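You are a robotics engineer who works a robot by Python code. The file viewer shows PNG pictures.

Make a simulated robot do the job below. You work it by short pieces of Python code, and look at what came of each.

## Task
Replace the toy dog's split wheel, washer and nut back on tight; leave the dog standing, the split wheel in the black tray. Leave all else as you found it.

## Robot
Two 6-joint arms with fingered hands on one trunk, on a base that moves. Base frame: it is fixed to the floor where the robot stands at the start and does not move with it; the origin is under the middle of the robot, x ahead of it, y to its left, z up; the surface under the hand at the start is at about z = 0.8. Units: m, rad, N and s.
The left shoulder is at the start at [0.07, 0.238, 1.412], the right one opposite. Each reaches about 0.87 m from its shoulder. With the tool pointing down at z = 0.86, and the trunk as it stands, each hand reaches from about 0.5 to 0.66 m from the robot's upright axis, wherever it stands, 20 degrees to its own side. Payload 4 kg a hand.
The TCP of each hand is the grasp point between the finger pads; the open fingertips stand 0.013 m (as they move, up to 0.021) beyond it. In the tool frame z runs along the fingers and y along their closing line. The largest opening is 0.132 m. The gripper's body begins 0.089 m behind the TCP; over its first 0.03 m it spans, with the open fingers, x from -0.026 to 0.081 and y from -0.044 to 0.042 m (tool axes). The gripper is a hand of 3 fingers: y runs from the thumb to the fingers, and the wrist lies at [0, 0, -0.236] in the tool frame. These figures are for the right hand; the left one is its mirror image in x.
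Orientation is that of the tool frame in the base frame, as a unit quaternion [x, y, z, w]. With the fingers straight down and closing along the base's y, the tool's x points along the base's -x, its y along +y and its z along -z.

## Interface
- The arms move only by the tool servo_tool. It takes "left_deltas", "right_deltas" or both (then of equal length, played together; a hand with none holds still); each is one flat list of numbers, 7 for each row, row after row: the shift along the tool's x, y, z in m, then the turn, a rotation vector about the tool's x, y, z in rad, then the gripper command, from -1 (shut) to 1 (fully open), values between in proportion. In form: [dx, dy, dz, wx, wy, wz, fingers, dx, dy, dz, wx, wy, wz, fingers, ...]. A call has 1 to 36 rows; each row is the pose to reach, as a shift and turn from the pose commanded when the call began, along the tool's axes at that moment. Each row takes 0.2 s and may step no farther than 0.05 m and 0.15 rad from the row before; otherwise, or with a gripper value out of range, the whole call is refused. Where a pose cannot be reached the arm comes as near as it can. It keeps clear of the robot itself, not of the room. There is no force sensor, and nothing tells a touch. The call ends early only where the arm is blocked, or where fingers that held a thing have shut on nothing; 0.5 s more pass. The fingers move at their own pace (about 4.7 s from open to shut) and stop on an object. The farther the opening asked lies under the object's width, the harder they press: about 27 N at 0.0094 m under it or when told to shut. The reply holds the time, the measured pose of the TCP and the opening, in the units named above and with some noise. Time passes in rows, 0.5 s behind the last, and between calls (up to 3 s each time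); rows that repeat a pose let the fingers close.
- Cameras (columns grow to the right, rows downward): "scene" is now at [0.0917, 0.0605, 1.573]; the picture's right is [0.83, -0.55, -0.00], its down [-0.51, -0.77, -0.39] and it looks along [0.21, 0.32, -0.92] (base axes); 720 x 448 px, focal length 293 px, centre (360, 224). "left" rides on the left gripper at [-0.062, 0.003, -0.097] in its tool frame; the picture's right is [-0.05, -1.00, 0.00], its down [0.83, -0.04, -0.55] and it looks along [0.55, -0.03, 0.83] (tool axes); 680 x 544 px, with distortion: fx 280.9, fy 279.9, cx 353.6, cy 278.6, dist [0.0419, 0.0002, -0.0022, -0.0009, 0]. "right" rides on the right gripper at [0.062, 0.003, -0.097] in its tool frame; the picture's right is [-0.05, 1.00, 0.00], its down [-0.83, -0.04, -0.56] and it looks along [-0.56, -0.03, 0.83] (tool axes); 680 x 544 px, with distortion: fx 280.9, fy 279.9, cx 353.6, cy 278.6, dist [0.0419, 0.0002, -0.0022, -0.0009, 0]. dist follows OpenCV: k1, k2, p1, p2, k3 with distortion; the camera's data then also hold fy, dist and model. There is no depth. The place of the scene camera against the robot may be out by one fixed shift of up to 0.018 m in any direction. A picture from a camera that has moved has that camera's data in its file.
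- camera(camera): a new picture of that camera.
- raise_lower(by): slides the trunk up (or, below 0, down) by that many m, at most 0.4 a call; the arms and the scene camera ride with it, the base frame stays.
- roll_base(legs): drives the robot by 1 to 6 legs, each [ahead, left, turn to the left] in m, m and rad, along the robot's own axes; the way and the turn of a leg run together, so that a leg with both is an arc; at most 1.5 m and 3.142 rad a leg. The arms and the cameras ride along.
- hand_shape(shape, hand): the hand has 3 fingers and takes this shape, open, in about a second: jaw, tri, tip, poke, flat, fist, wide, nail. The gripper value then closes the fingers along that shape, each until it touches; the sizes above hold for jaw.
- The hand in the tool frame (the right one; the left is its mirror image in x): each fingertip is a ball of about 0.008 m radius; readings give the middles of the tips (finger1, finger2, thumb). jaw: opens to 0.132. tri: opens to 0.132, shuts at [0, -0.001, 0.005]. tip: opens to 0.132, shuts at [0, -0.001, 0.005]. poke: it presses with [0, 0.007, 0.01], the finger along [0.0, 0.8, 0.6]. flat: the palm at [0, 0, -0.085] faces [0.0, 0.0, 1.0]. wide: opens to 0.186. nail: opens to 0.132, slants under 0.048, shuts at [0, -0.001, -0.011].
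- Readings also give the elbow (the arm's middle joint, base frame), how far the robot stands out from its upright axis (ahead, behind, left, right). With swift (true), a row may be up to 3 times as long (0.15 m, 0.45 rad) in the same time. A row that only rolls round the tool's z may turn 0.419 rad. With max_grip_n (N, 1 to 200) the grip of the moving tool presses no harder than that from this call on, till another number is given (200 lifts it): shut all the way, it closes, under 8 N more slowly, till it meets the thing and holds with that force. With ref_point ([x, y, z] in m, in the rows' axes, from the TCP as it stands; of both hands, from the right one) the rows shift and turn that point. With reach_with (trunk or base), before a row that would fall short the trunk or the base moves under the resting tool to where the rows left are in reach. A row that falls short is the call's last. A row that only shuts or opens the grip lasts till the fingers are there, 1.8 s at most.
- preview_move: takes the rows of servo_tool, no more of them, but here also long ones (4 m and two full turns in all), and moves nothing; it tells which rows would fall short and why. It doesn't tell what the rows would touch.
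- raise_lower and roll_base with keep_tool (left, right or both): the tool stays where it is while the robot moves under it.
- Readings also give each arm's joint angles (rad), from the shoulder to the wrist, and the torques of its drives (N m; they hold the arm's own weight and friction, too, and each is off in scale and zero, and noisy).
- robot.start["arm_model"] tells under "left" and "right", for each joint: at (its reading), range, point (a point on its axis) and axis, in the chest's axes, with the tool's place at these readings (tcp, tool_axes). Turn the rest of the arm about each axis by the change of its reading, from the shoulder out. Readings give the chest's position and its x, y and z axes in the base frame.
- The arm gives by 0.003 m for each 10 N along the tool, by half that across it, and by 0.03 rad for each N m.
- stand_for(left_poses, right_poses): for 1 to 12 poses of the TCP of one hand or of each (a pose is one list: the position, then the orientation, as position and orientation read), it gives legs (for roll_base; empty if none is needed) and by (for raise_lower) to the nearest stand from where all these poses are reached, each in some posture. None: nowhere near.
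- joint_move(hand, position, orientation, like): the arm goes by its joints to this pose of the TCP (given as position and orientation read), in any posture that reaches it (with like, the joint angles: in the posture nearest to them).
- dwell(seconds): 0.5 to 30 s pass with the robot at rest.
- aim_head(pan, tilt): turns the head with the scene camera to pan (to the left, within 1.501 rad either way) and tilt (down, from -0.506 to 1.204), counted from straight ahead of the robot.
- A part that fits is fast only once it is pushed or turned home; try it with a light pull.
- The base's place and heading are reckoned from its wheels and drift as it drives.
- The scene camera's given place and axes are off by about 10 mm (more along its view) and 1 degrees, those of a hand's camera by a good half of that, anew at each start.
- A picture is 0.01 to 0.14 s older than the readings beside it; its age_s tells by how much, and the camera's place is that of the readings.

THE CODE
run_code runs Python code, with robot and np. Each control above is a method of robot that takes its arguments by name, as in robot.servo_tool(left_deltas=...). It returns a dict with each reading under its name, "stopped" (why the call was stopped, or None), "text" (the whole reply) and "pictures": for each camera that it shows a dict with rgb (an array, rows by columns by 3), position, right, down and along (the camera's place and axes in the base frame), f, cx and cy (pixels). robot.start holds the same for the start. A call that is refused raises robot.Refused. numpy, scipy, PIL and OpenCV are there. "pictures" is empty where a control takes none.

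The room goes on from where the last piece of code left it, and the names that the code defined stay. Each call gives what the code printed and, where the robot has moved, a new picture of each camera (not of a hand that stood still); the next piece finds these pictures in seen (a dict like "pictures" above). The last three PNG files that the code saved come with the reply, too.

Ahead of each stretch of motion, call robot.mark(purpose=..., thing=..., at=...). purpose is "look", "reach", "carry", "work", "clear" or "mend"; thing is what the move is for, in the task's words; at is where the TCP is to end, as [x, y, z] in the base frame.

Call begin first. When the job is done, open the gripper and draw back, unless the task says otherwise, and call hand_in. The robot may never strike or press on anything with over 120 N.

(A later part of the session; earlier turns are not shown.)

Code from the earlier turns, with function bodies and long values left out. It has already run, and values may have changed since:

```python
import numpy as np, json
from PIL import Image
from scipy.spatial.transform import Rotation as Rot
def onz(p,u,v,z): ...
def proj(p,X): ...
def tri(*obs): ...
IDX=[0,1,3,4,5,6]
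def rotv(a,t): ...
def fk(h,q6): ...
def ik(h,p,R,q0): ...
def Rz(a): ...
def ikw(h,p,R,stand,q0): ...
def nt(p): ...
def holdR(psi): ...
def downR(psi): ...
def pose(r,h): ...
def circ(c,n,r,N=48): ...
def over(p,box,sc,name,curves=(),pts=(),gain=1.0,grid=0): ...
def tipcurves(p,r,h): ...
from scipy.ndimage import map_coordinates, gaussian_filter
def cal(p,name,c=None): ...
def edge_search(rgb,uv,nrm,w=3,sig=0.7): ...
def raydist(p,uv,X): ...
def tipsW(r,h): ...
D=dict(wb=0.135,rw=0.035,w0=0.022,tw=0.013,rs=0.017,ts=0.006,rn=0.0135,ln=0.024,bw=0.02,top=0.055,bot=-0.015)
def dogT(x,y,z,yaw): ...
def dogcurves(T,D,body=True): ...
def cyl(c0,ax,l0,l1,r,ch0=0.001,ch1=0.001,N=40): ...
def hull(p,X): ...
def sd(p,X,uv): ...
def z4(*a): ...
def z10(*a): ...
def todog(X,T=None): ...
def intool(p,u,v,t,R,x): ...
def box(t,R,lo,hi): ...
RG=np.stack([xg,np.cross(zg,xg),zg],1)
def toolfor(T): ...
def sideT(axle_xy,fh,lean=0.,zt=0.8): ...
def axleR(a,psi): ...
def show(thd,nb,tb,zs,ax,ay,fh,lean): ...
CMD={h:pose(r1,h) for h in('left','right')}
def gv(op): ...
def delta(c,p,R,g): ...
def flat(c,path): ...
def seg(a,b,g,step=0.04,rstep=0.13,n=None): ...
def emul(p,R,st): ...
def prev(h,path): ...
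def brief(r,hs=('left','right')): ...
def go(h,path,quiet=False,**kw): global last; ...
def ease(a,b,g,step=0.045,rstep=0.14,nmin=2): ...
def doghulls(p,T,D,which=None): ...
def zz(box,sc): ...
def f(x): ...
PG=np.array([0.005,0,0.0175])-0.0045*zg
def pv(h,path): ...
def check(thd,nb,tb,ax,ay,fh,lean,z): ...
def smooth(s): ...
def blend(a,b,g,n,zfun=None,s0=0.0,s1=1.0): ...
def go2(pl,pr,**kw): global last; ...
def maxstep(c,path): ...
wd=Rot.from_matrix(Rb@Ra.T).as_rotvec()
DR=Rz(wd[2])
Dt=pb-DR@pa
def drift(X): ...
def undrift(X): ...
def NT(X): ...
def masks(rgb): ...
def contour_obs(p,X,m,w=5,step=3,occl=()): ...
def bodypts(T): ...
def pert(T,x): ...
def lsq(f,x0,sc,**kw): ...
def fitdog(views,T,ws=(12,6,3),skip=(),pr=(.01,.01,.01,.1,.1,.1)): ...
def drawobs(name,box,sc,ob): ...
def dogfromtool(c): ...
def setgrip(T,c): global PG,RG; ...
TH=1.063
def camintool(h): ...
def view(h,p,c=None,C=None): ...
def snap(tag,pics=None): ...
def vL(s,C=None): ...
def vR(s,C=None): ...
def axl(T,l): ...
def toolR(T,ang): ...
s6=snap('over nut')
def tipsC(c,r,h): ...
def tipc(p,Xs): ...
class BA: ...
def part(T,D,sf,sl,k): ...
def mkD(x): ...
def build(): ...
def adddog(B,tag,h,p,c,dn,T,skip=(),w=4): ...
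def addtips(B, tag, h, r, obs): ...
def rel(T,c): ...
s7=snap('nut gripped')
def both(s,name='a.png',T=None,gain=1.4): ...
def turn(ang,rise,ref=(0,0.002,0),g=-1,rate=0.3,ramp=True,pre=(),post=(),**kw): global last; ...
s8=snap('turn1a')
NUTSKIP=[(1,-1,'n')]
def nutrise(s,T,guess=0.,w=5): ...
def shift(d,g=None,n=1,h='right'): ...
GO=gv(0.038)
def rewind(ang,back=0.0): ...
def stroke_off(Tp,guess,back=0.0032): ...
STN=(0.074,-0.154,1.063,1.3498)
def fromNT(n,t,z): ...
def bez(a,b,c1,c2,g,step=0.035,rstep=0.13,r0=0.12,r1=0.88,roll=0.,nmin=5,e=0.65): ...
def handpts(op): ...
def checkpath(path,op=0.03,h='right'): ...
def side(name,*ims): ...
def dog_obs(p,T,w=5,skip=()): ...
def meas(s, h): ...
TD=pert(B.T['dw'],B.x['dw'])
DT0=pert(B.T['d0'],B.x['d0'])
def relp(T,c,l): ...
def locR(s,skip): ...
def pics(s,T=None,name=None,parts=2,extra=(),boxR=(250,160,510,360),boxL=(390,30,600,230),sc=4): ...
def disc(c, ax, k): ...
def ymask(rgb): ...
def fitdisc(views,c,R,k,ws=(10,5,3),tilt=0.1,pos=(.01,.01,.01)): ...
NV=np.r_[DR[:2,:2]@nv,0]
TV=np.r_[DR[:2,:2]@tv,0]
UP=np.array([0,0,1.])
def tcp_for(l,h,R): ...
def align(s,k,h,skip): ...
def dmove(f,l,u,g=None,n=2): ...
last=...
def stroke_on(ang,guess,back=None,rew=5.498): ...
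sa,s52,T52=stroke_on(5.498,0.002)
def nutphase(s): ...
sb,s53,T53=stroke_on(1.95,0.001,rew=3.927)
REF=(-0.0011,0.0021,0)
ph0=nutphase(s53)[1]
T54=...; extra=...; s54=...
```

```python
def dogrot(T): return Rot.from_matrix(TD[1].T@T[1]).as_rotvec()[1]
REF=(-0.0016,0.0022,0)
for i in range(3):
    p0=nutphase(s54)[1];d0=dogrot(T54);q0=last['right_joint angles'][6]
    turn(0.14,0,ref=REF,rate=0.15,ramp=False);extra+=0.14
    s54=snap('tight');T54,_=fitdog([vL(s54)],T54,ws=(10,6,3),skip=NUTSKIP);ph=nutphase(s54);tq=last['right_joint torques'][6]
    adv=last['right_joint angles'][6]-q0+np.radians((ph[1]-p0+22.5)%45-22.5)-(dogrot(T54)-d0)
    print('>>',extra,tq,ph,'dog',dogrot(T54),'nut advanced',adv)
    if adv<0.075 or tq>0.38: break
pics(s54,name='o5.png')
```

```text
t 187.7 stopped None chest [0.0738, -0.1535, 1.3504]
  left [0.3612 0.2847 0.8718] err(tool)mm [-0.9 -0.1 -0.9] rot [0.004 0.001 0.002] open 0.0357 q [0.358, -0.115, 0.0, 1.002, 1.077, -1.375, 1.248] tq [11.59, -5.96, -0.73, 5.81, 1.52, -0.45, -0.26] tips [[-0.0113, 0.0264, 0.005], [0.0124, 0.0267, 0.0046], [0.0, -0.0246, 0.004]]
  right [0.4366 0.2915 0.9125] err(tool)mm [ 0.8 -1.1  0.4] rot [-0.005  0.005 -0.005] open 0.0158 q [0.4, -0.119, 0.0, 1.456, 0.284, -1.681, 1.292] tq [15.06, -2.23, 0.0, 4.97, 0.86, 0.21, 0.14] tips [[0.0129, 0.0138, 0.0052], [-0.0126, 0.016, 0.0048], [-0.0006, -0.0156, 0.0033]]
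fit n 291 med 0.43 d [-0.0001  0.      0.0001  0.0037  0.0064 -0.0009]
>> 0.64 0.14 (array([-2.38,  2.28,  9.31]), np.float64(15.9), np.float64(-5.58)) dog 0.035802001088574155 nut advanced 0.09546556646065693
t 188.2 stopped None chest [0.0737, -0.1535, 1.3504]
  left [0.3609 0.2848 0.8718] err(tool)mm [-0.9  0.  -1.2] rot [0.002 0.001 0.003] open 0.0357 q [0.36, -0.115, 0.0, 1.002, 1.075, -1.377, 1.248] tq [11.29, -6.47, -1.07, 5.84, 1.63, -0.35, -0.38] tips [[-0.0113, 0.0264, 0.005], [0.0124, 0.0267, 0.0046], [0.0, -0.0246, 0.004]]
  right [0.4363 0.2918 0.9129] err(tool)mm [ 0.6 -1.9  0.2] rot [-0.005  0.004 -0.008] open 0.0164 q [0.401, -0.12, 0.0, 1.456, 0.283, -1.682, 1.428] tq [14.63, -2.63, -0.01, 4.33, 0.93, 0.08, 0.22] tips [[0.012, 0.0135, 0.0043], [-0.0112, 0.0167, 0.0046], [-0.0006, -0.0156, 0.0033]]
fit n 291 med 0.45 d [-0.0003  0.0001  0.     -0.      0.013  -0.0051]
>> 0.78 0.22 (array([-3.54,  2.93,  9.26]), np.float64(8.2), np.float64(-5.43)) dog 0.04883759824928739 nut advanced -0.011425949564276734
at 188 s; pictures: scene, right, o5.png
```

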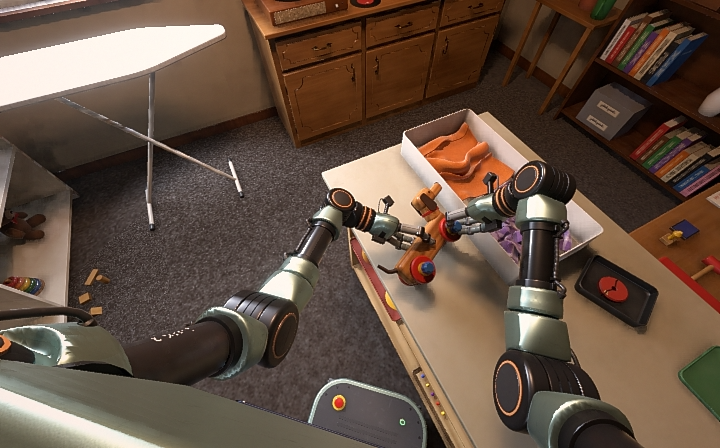

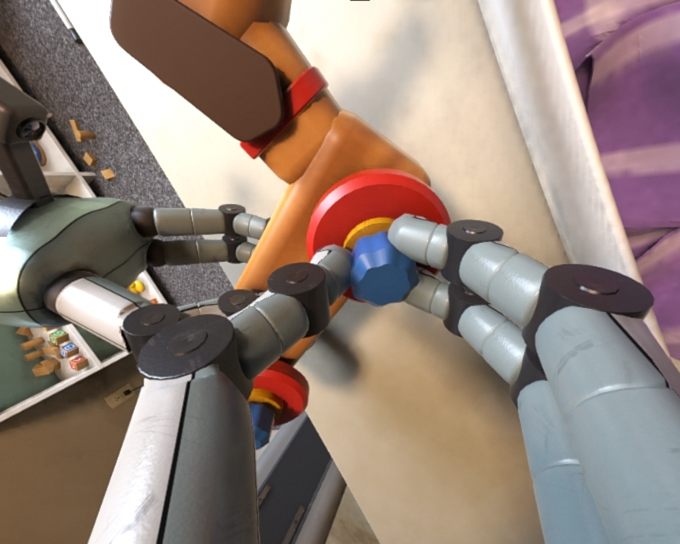

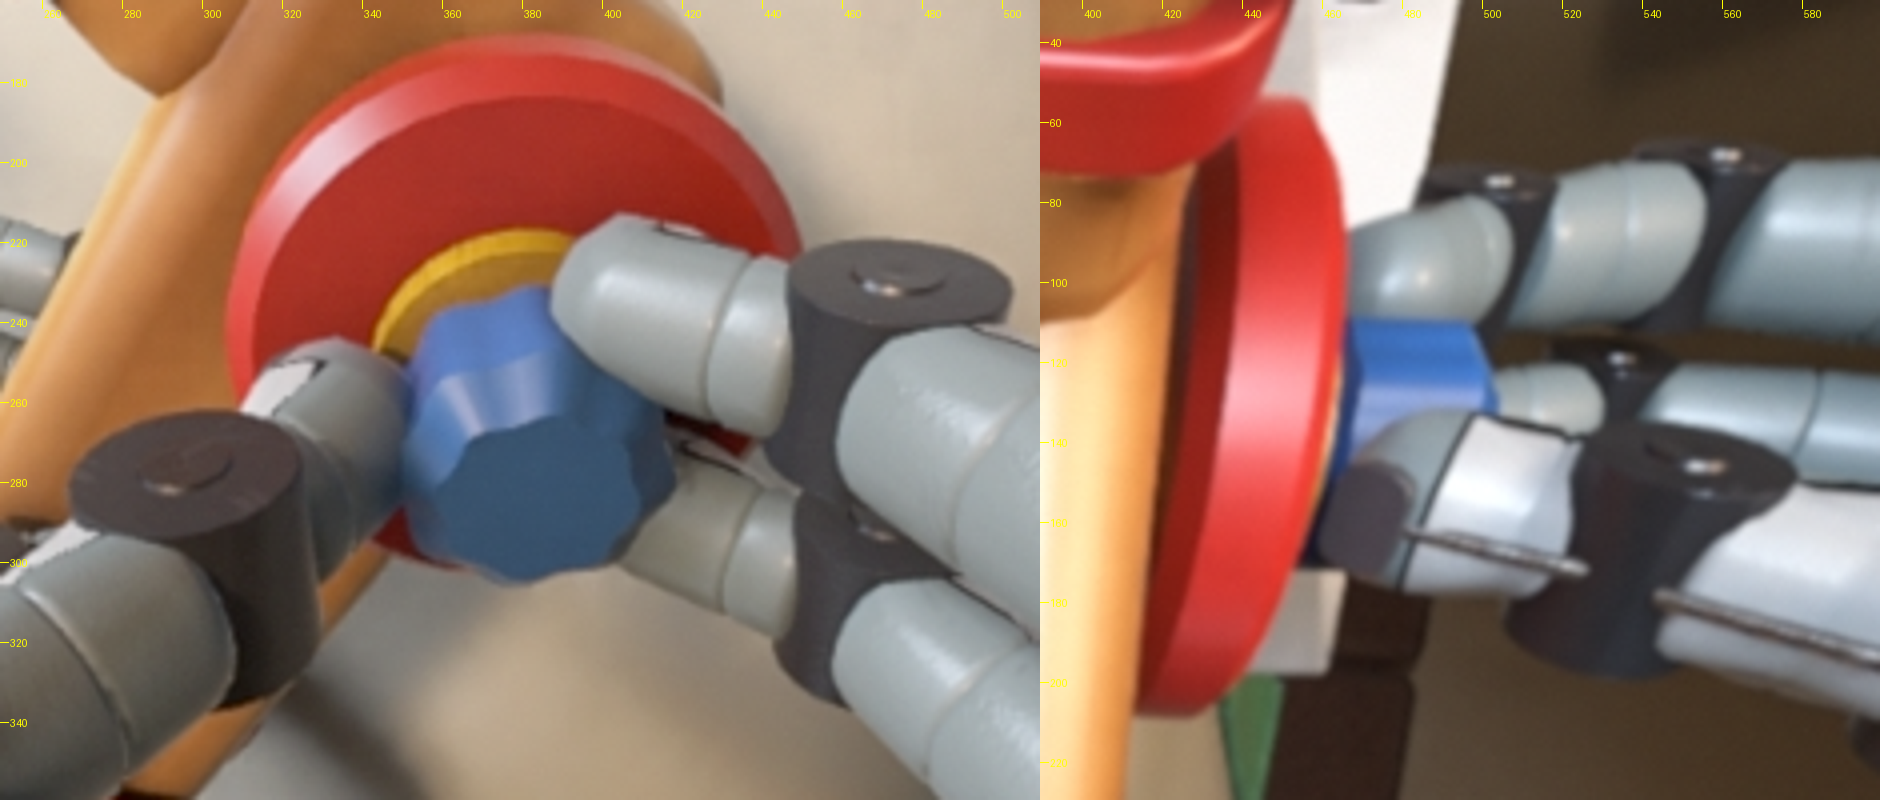

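```python
print('slip when first loosened',nutphase(s7),nutphase(s8))
c=CMD['right'];back=(c[0]-0.045*c[1][:,2],c[1])
robot.mark(purpose="clear",thing="nut",at=[float(v) for v in back[0]])
go('right',[(c[0],c[1],gv(0.042))]+ease(c,back,gv(0.06),nmin=3),quiet=True);brief(last);s55=snap('done nut')
T55,_=fitdog([vL(s55)],T54,ws=(10,6,3),skip=NUTSKIP);print(nutrise(s55,T55,0.001),dogrot(T55))
side('cmp.png',over(vL(s6),(400,35,530,215),5,'tmp.bmp',grid=10),over(vL(s55),(400,35,530,215),5,'tmp.bmp',grid=10),over(vR(s55),(290,120,450,300),5,'tmp.bmp',grid=10));Image.open('cmp.png').save('cmp.png')
```

```text
slip when first loosened (array([-0.87,  3.03,  9.45]), np.float64(21.9), np.float64(-4.08)) (array([-0.66,  2.5 ,  9.23]), np.float64(25.4), np.float64(-5.9))
t 190.2 stopped None chest [0.074, -0.1536, 1.3504]
  left [0.3624 0.2859 0.8717] err(tool)mm [-2.5  0.1 -0.4] rot [-0.     0.001 -0.001] open 0.0357 q [0.356, -0.117, 0.0, 1.004, 1.073, -1.374, 1.25] tq [12.39, -5.04, -0.89, 6.91, 1.95, -0.46, -0.4] tips [[-0.0113, 0.0264, 0.005], [0.0124, 0.0267, 0.0046], [0.0, -0.0246, 0.004]]
  right [0.449  0.2801 0.952 ] err(tool)mm [ 2.4 -1.4  2.5] rot [-0.003  0.005 -0.002] open 0.0603 q [0.417, -0.082, 0.0, 1.569, 0.33, -1.805, 1.475] tq [15.46, -0.51, 0.17, 4.02, 0.49, 0.06, -0.06] tips [[0.0114, 0.0371, 0.0056], [-0.0119, 0.0379, 0.0049], [-0.0001, -0.0388, 0.0034]]
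fit n 291 med 0.42 d [ 0.0015  0.0002 -0.0007  0.003  -0.0473  0.0109]
(1.01, 32) 0.0015163324785039478
at 190 s; pictures: scene, right
```

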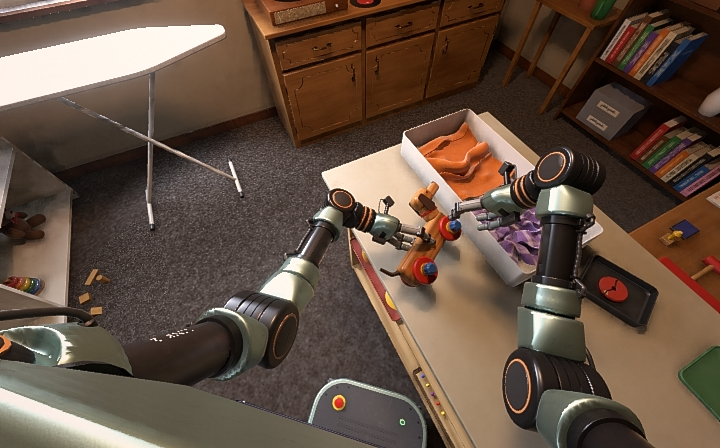

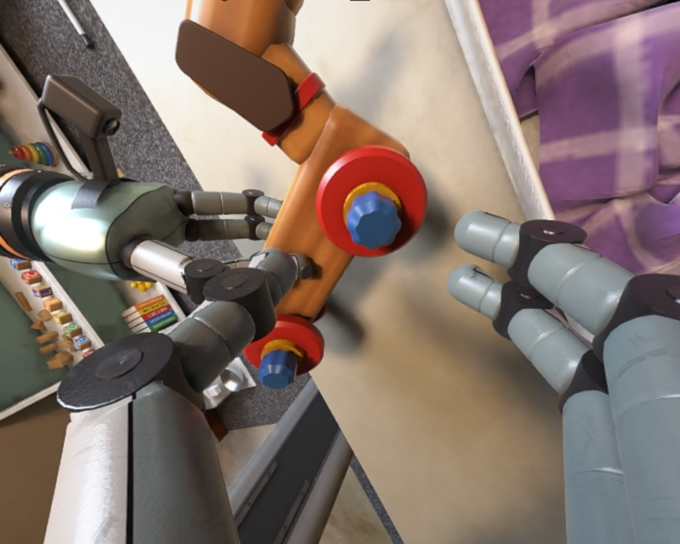

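```python
setgrip(T55,CMD['left'])
TF=(drift(DT0[0])*[1,1,0]+[0,0,0.7995+D['rw']],Rz(np.arctan2(DT0[1][1,0],DT0[1][0,0])+wd[2]));pf,Rf=toolfor(TF);print(NT(TF[0]),pf)
A=CMD['left'];w_back=Rot.from_matrix(A[1].T@Rf).as_rotvec();print(np.linalg.norm(w_back))
dogpts=np.vstack([part((np.zeros(3),np.eye(3)),D,sf,sl,k) for sf in(1,-1) for sl in(1,-1) for k in 'wn']+[[[0.172,0,0.09],[0.165,0.013,0.08],[0.1,0.03,0.058],[0.105,0.02,0],[0.11,0.025,0.125],[-0.125,0,0.08]]])
def dogcheck(path,st,q):
    for p,R,g in path:
        q,e,el,w=ikw('left',p,R,st,q);X=NT(p+(dogpts-PG)@RG@R.T);d=np.stack([0.555-X[:,0],0.02-X[:,1],X[:,2]-0.9],1)
        print(q.round(2),round(e,3),'minz',X[:,2].min().round(3),'bin',np.linalg.norm(np.clip(d,0,9),axis=1).min().round(3))
    return q
midb=(A[0]+0.065*UP,A[1]@Rot.from_rotvec(w_back*0.22).as_matrix())
N=11;pathL=blend(A,midb,-1,N,zfun=lambda t:A[0][2]+0.065*smooth(min(t/0.7,1)),s0=0.25)
q=dogcheck(pathL[::2],STN,np.array(last['left_joint angles'])[IDX]);print(pv('left',pathL))
dturn=-0.45;ST2=(STN[0]-0.008*NV[0],STN[1]-0.008*NV[1],STN[2]+dturn,STN[3])
path2=bez(midb,(pf+0.008*UP,Rf),0.02*UP,0.10*UP,-1,r0=0,r1=0.8,rstep=0.12,e=0.5)
q=dogcheck(path2[::2]+path2[-1:],ST2,q)
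c=CMD['right'];pRr=np.r_[STN[0],STN[1],0]+Rz(TH)@[0.55,-0.25,0.97]
pathR=blend(c,(pRr,c[1]),1,N);print(NT(pRr));checkpath(pathR,0.13)
```

```text
[0.4545 0.2467 0.8317] [0.4    0.3271 0.8574]
2.2729539097893228
[ 0.35 -0.12  1.03  1.07 -1.38  1.27] 0.0 minz 0.801 bin 0.032
[ 0.33 -0.12  1.11  1.05 -1.42  1.32] 0.0 minz 0.82 bin 0.036
[ 0.36 -0.13  1.16  1.03 -1.5   1.3 ] 0.0 minz 0.841 bin 0.047
[ 0.42 -0.13  1.14  1.01 -1.59  1.21] 0.0 minz 0.853 bin 0.048
[ 0.48 -0.13  1.07  0.98 -1.64  1.08] 0.0 minz 0.851 bin 0.046
[ 0.52 -0.14  1.02  0.96 -1.67  0.99] 0.0 minz 0.849 bin 0.046
every row is in reach
[ 0.13  0.43  1.49  1.47 -1.45  1.17] 0.0 minz 0.851 bin 0.046
[ 0.21  0.41  1.45  1.41 -1.56  1.05] 0.0 minz 0.857 bin 0.046
[ 0.32  0.37  1.37  1.31 -1.69  0.88] 0.0 minz 0.86 bin 0.042
[ 0.42  0.32  1.27  1.18 -1.79  0.67] 0.0 minz 0.856 bin 0.034
[ 0.51  0.27  1.18  1.02 -1.86  0.44] 0.0 minz 0.85 bin 0.026
[ 0.57  0.22  1.12  0.86 -1.89  0.2 ] 0.0 minz 0.844 bin 0.021
[ 0.59  0.18  1.09  0.7  -1.89 -0.01] 0.0 minz 0.838 bin 0.024
[ 0.59  0.14  1.1   0.57 -1.87 -0.2 ] 0.0 minz 0.833 bin 0.029
[ 0.58  0.1   1.12  0.45 -1.85 -0.35] 0.0 minz 0.828 bin 0.036
[ 0.57  0.09  1.1   0.42 -1.82 -0.4 ] 0.0 minz 0.819 bin 0.038
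[ 0.57  0.09  1.07  0.42 -1.79 -0.41] 0.0 minz 0.811 bin 0.037
[ 0.57  0.09  1.06  0.42 -1.78 -0.42] 0.0 minz 0.808 bin 0.037
[0.586  0.0911 0.97  ]
rows 11 q lo [ 0.42 -0.06  1.57  0.36 -1.84  1.48] hi [ 0.42  0.3   1.6   0.72 -1.82  1.49] end [ 0.42  0.3   1.59  0.72 -1.83  1.49] err 0.0 bin 0.012 lowest 0.9108
every row is in reach
at 190 s; pictures: scene
```

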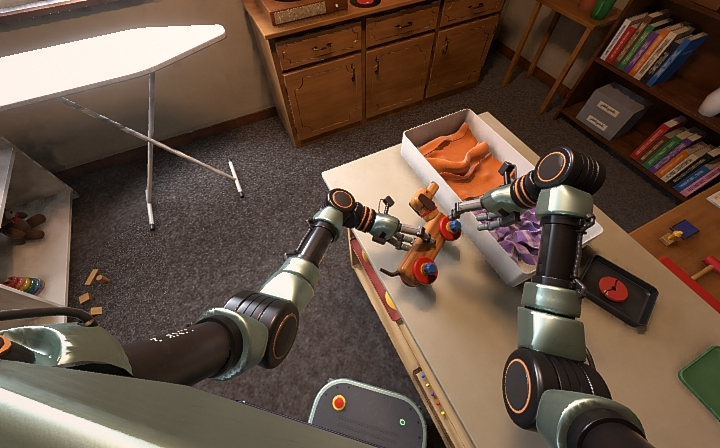

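```python
pRr=np.r_[STN[0],STN[1],0]+Rz(TH)@[0.55,-0.24,0.99]
pathR=blend(CMD['right'],(pRr,CMD['right'][1]),gv(0.06),N,s1=0.8)
if checkpath(pathR,0.06):
    dmin=min(np.linalg.norm((a[0]+(dogpts-PG)@RG@a[1].T)[:,None]-(b[0]+handpts(0.06)@b[1].T)[None],axis=2).min() for a,b in zip(pathL,pathR));print('hand to dog',dmin)
    assert dmin>0.025
    robot.mark(purpose="carry",thing="toy dog",at=[float(v) for v in pf])
    rA=go2(pathL,pathR);s56=snap('lifted')
    d=Rz(-TH-dturn/2)@(-0.008*NV)
    r=robot.roll_base(legs=[[float(d[0]),float(d[1]),dturn]],keep_tool='left');last=r;print(r['text'])
```

```text
rows 11 q lo [ 0.42 -0.05  1.58  0.36 -1.88  1.48] hi [ 0.44  0.28  1.63  0.71 -1.83  1.53] end [ 0.44  0.28  1.63  0.71 -1.88  1.53] err 0.0 bin 0.038 lowest 0.9248
every row is in reach
hand to dog 0.02835301597826662
t 192.9 stopped None chest [0.0751, -0.1545, 1.3511]
  left [0.3616 0.2852 0.9361] err(tool)mm [-0.9  1.1 -0.8] rot [-0.001  0.002 -0.002] open 0.0353 q [0.517, -0.14, 0.0, 1.018, 0.953, -1.669, 0.986] tq [14.47, -5.89, -0.77, 6.27, 2.05, -0.37, -0.54] tips [[-0.0113, 0.0264, 0.005], [0.0124, 0.0267, 0.0046], [-0.0005, -0.0235, 0.0037]]
  right [0.5507 0.2103 0.9911] err(tool)mm [ 0.5 -0.9 -0.8] rot [-0.003  0.002 -0.001] open 0.06 q [0.431, 0.286, 0.0, 1.639, 0.712, -1.873, 1.525] tq [14.63, 2.48, -0.12, 4.05, 0.31, 0.15, -0.07] tips [[0.0114, 0.0371, 0.0056], [-0.0119, 0.0379, 0.0049], [-0.0001, -0.0388, 0.0034]]
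clock: 197.5
left_position: [0.3594, 0.288, 0.937]
left_orientation: [-0.158, 0.842, -0.4, 0.325]
left_opening: 0.0353
left_shape: jaw
left_fingertips: [[-0.0113, 0.0264, 0.005], [0.0124, 0.0267, 0.0046], [-0.0005, -0.0235, 0.0037]]
left_joint angles: [0.099, 0.435, 0.0, 1.504, 1.497, -1.395, 1.213]
left_joint torques: [9.51, 4.45, -0.76, 6.83, 2.1, 0.11, -0.51]
left_elbow: [-0.0465, 0.2185, 1.0591]
right_position: [0.6542, -0.0317, 0.9914]
right_orientation: [0.89, 0.403, 0.033, -0.209]
right_opening: 0.06
right_shape: jaw
right_fingertips: [[0.0114, 0.0371, 0.0056], [-0.0119, 0.0379, 0.0049], [-0.0001, -0.0388, 0.0034]]
right_joint angles: [0.429, 0.286, 0.0, 1.637, 0.71, -1.873, 1.525]
right_joint torques: [14.75, 2.89, 0.06, 3.83, 0.33, 0.15, -0.11]
right_elbow: [0.4387, -0.2933, 1.0819]
trunk travel left (down, up): [-0.792, 0.148]
robot x, y, heading: [0.0644, -0.1592, 0.618]
stands out: [0.623, 0.271, 0.45, 0.386]
chest position: [0.0669, -0.1558, 1.3502]
chest axes: [[0.8143, 0.5805, -0.0027], [-0.5805, 0.8143, -0.0004], [0.0019, 0.0019, 1.0]]
head pan, tilt: [0.25, 1.0]
at 198 s; pictures: scene, right, left
```

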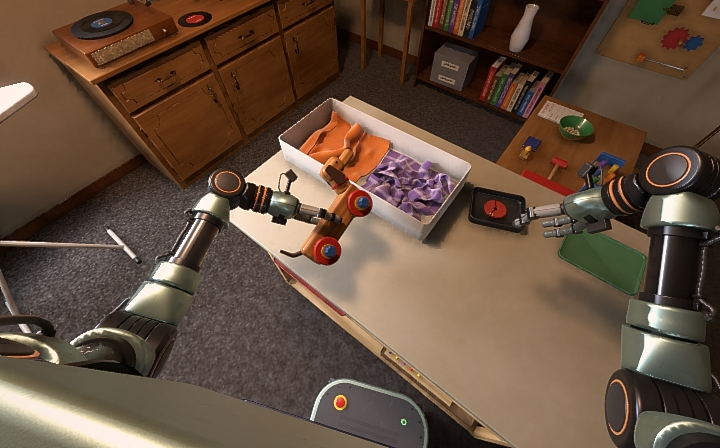

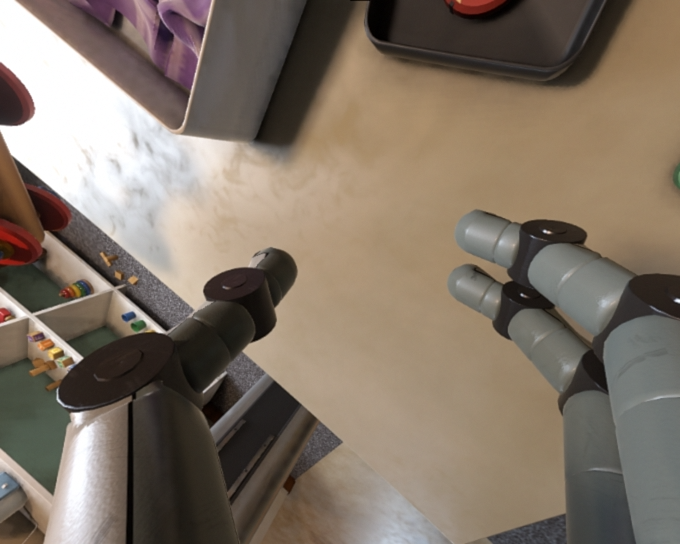

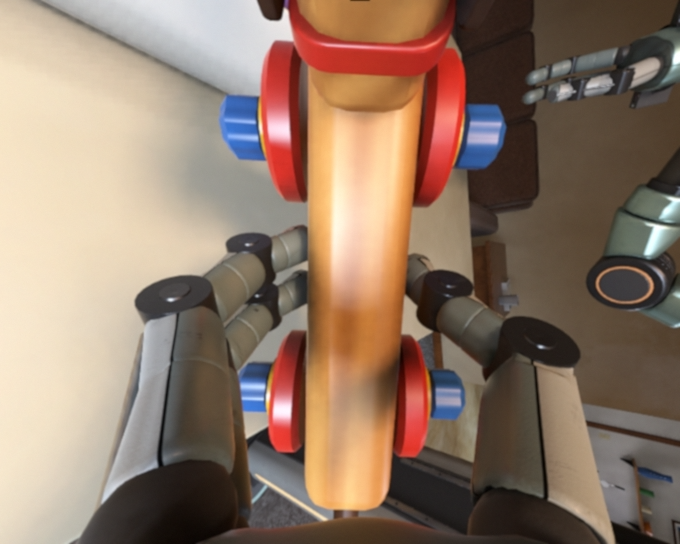

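```python
pa,Ra=meas(s56,'left')
for h in('left','right'): CMD[h]=pose(last,h)
s57=snap('after turn',dict(seen))
for h in('left','right'): CMD[h]=meas(s57,h)
s57['cl'],s57['cr']=CMD['left'],CMD['right']
pb,Rb=CMD['left'];w2=Rot.from_matrix(Rb@Ra.T).as_rotvec();R2=Rz(w2[2]);t2=(pb-R2@pa)*[1,1,0];print(w2,pb-pa)
DR,Dt=R2@DR,R2@Dt+t2;NV=R2@NV;TV=R2@TV;TF=(R2@TF[0]+t2,R2@TF[1])
STN=(*last['chest position'][:2],last['robot x, y, heading'][2],last['chest position'][2])
T57,_=fitdog([vL(s57)],dogfromtool(CMD['left']));setgrip(T57,CMD['left']);pf,Rf=toolfor(TF)
path2=bez(CMD['left'],(pf+0.007*UP,Rf),0.035*UP-0.01*NV,0.11*UP-0.025*NV,-1,r0=0,r1=0.8,rstep=0.12,e=0.5)
q=dogcheck(path2[::2]+path2[-1:],STN,np.array(last['left_joint angles'])[IDX]);t=pv('left',path2);print(t)
if t.startswith('every'):
    go('left',path2);s58=snap('dog hover');T58,_=fitdog([vL(s58)],dogfromtool(CMD['left']))
    print(NT(T58[0]),Rot.from_matrix(TF[1].T@T58[1]).as_rotvec(),[part(T58,D,sf,sl,'w')[:,2].min().round(4) for sf in(1,-1) for sl in(1,-1)])
```

```text
[ 0.0016 -0.0035  0.0055] [-0.0028  0.0029  0.0008]
fit n 291 med 0.43 d [-0.0004 -0.     -0.0001 -0.013   0.0171  0.0021]
[ 0.13  0.44  1.49  1.48 -1.44  1.17] 0.0 minz 0.852 bin 0.046
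[ 0.19  0.43  1.48  1.44 -1.55  1.05] 0.0 minz 0.86 bin 0.053
[ 0.28  0.41  1.43  1.36 -1.68  0.9 ] 0.0 minz 0.869 bin 0.055
[ 0.39  0.36  1.33  1.23 -1.79  0.69] 0.0 minz 0.864 bin 0.047
[ 0.47  0.31  1.24  1.07 -1.86  0.45] 0.0 minz 0.855 bin 0.039
[ 0.53  0.25  1.18  0.91 -1.9   0.22] 0.0 minz 0.847 bin 0.033
[ 0.56  0.2   1.15  0.75 -1.9  -0.  ] 0.0 minz 0.84 bin 0.034
[ 0.56  0.16  1.14  0.61 -1.88 -0.2 ] 0.0 minz 0.834 bin 0.037
[ 0.55  0.12  1.15  0.49 -1.85 -0.36] 0.0 minz 0.828 bin 0.041
[ 0.56  0.11  1.12  0.46 -1.82 -0.41] 0.0 minz 0.819 bin 0.04
[ 0.56  0.1   1.08  0.45 -1.79 -0.42] 0.0 minz 0.81 bin 0.038
[ 0.57  0.1   1.06  0.45 -1.77 -0.43] 0.0 minz 0.807 bin 0.037
every row is in reach
t 202.4 stopped None chest [0.0682, -0.1553, 1.3503]
  left [0.3967 0.3308 0.865 ] err(tool)mm [ 0.4  0.2 -0.7] rot [0.001 0.001 0.001] open 0.0347 q [0.559, 0.101, 0.0, 1.077, 0.443, -1.775, -0.426] tq [14.83, -0.65, -0.88, 7.04, 1.02, -0.57, -0.34] tips [[-0.0113, 0.0264, 0.005], [0.0124, 0.0267, 0.0046], [-0.0006, -0.025, 0.0039]]
fit n 251 med 0.38 d [-0.0005 -0.0003 -0.0001  0.0206  0.0223 -0.0041]
[0.4543 0.2472 0.8386] [ 0.0206  0.0223 -0.0041] [np.float64(0.8054), np.float64(0.8042), np.float64(0.8085), np.float64(0.8072)]
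at 202 s; pictures: scene, left
```

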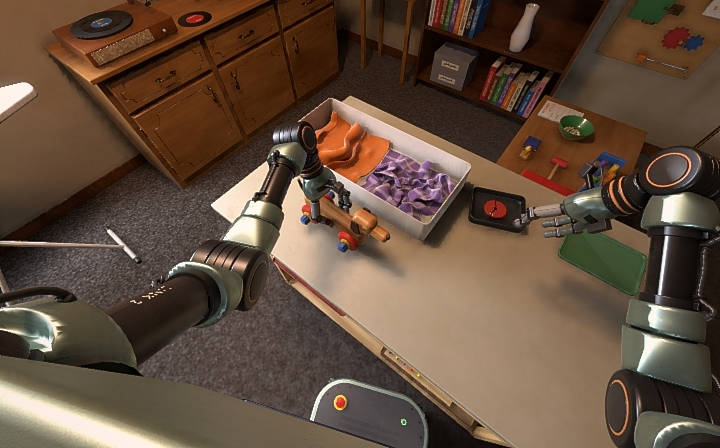

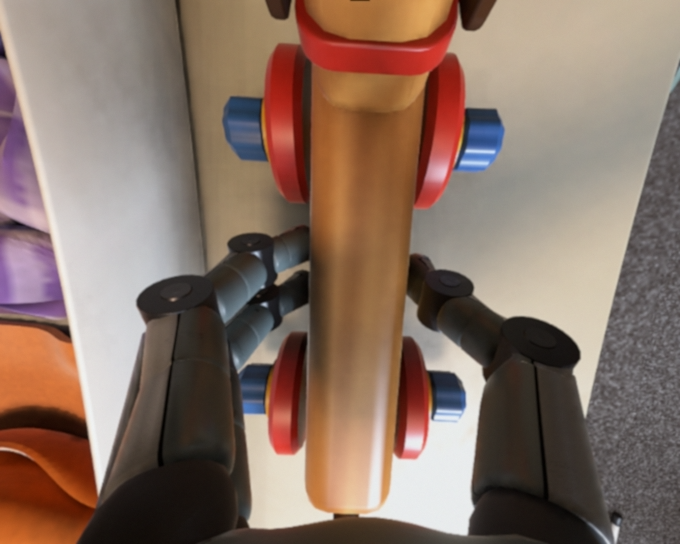

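```python
setgrip(T58,CMD['left']);TF2=(TF[0]*[1,1,0]+[0,0,0.7983+D['rw']],TF[1]);pf,Rf=toolfor(TF2)
go('left',ease(CMD['left'],(pf,Rf),-1,nmin=3));s59=snap('dog down');T59,_=fitdog([vL(s59)],TF2)
print([part(T59,D,sf,sl,'w')[:,2].min().round(4) for sf in(1,-1) for sl in(1,-1)])
c=CMD['left'];b1=(c[0]-0.07*c[1][:,2],c[1]);b2=(b1[0]+0.065*UP+0.01*TV,rotv(np.cross(Rz(STN[2])[:,0],UP),0.25)@c[1])
path=[(c[0],c[1],gv(0.07))]+bez(c,b2,-0.07*c[1][:,2],-0.04*UP,gv(0.07),r0=0.45,r1=1,step=0.03,e=0.6)
t=pv('left',path);print(t)
if t.startswith('every'):
    robot.mark(purpose="clear",thing="toy dog",at=[float(v) for v in b2[0]])
    go('left',path);s60=snap('final');T60,_=fitdog([vL(s60)],TF2)
    print('dog now',NT(T60[0]),'at first',nt(DT0[0]),Rot.from_matrix(TF[1].T@T60[1]).as_rotvec())
```

```text
t 203.3 stopped None chest [0.0683, -0.1554, 1.3503]
  left [0.3973 0.3283 0.8558] err(tool)mm [-1.6 -0.5  1.5] rot [-0.     0.003  0.005] open 0.0347 q [0.586, 0.099, 0.0, 0.998, 0.447, -1.756, -0.442] tq [15.63, 0.11, -0.57, 6.84, 1.09, -0.58, -0.38] tips [[-0.0113, 0.0264, 0.005], [0.0124, 0.0267, 0.0046], [-0.0006, -0.025, 0.0039]]
fit n 246 med 0.37 d [ 0.0001 -0.0001  0.0001 -0.0023 -0.0033  0.    ]
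[np.float64(0.7985), np.float64(0.7987), np.float64(0.7981), np.float64(0.7982)]
every row is in reach
t 206.8 stopped None chest [0.0684, -0.1568, 1.3503]
  left [0.388  0.3664 0.9862] err(tool)mm [-0.6 -1.4 -0.5] rot [-0.001  0.001  0.002] open 0.0699 q [0.52, 0.236, 0.0, 1.506, 0.625, -1.918, -0.326] tq [11.98, 1.08, -0.85, 5.23, 0.34, -0.02, -0.36] tips [[-0.0119, 0.0428, 0.0061], [0.0118, 0.0426, 0.0049], [-0.0004, -0.0448, 0.0045]]
fit n 181 med 0.29 d [ 0.0014  0.0018 -0.0027 -0.0048  0.0136 -0.0044]
dog now [0.4564 0.2453 0.8278] at first [0.4545 0.2467] [-0.0048  0.0136 -0.0044]
at 207 s; pictures: scene, left
```

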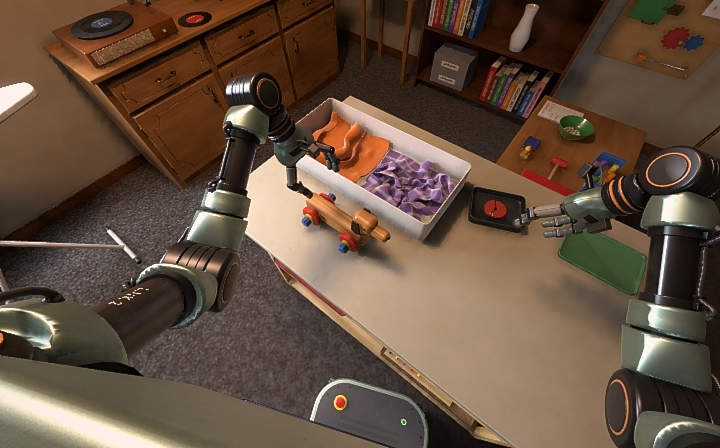

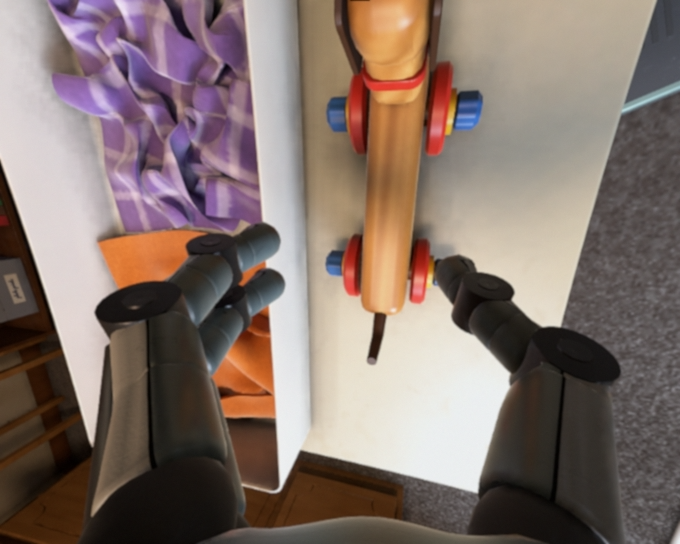

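```python
s61=snap('check');T61,_=fitdog([vL(s61)],T60,ws=(5,3));Sf=robot.camera(camera='scene')['pictures']['scene']
over(vL(s61),(315,45,495,170),7,'f1.png',doghulls(vL(s61),T61,D,[(1,-1)]))
over(Sf,(280,150,660,310),4,'f2.png')
```

```text
fit n 174 med 0.27 d [-0.     -0.     -0.0001 -0.0005  0.0006  0.0004]
at 207 s; pictures: f1.png, f2.png
```

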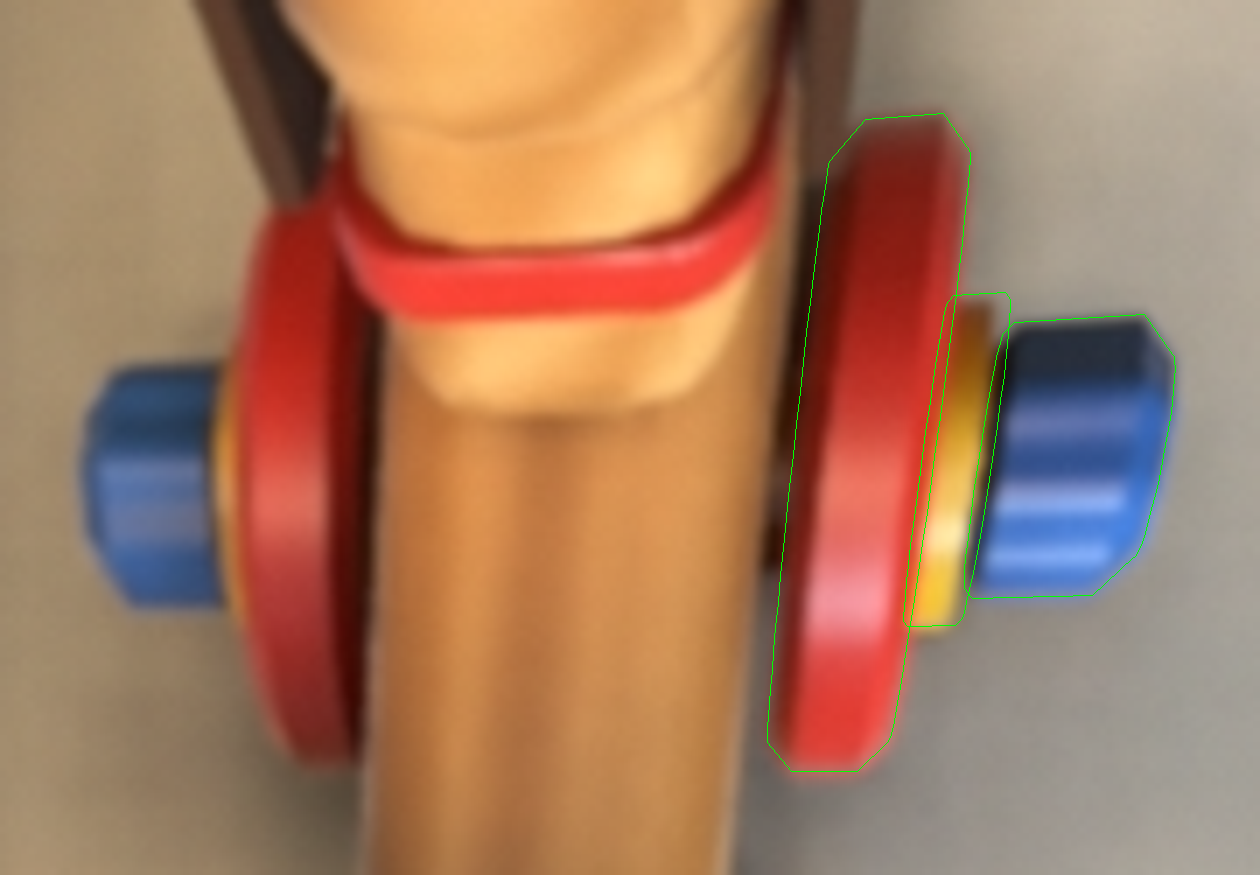

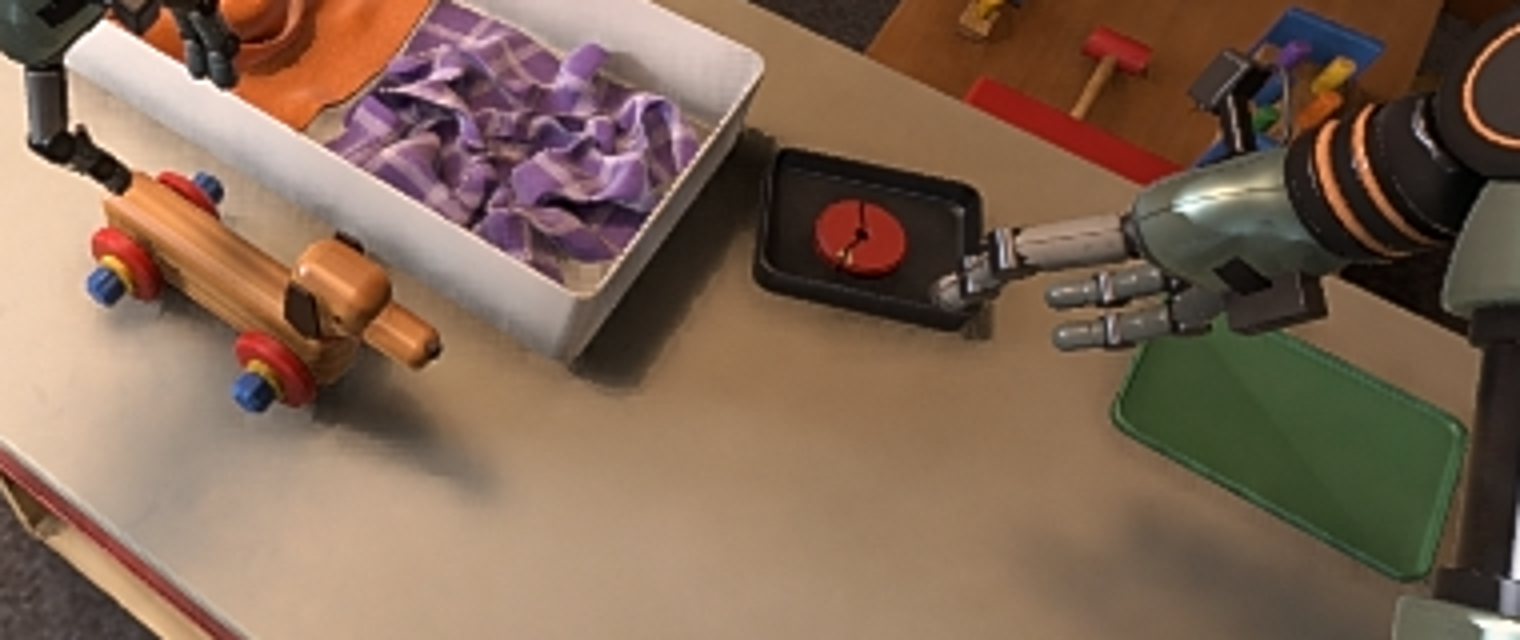

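Request:
hand_in()

```text
Handed in.
```

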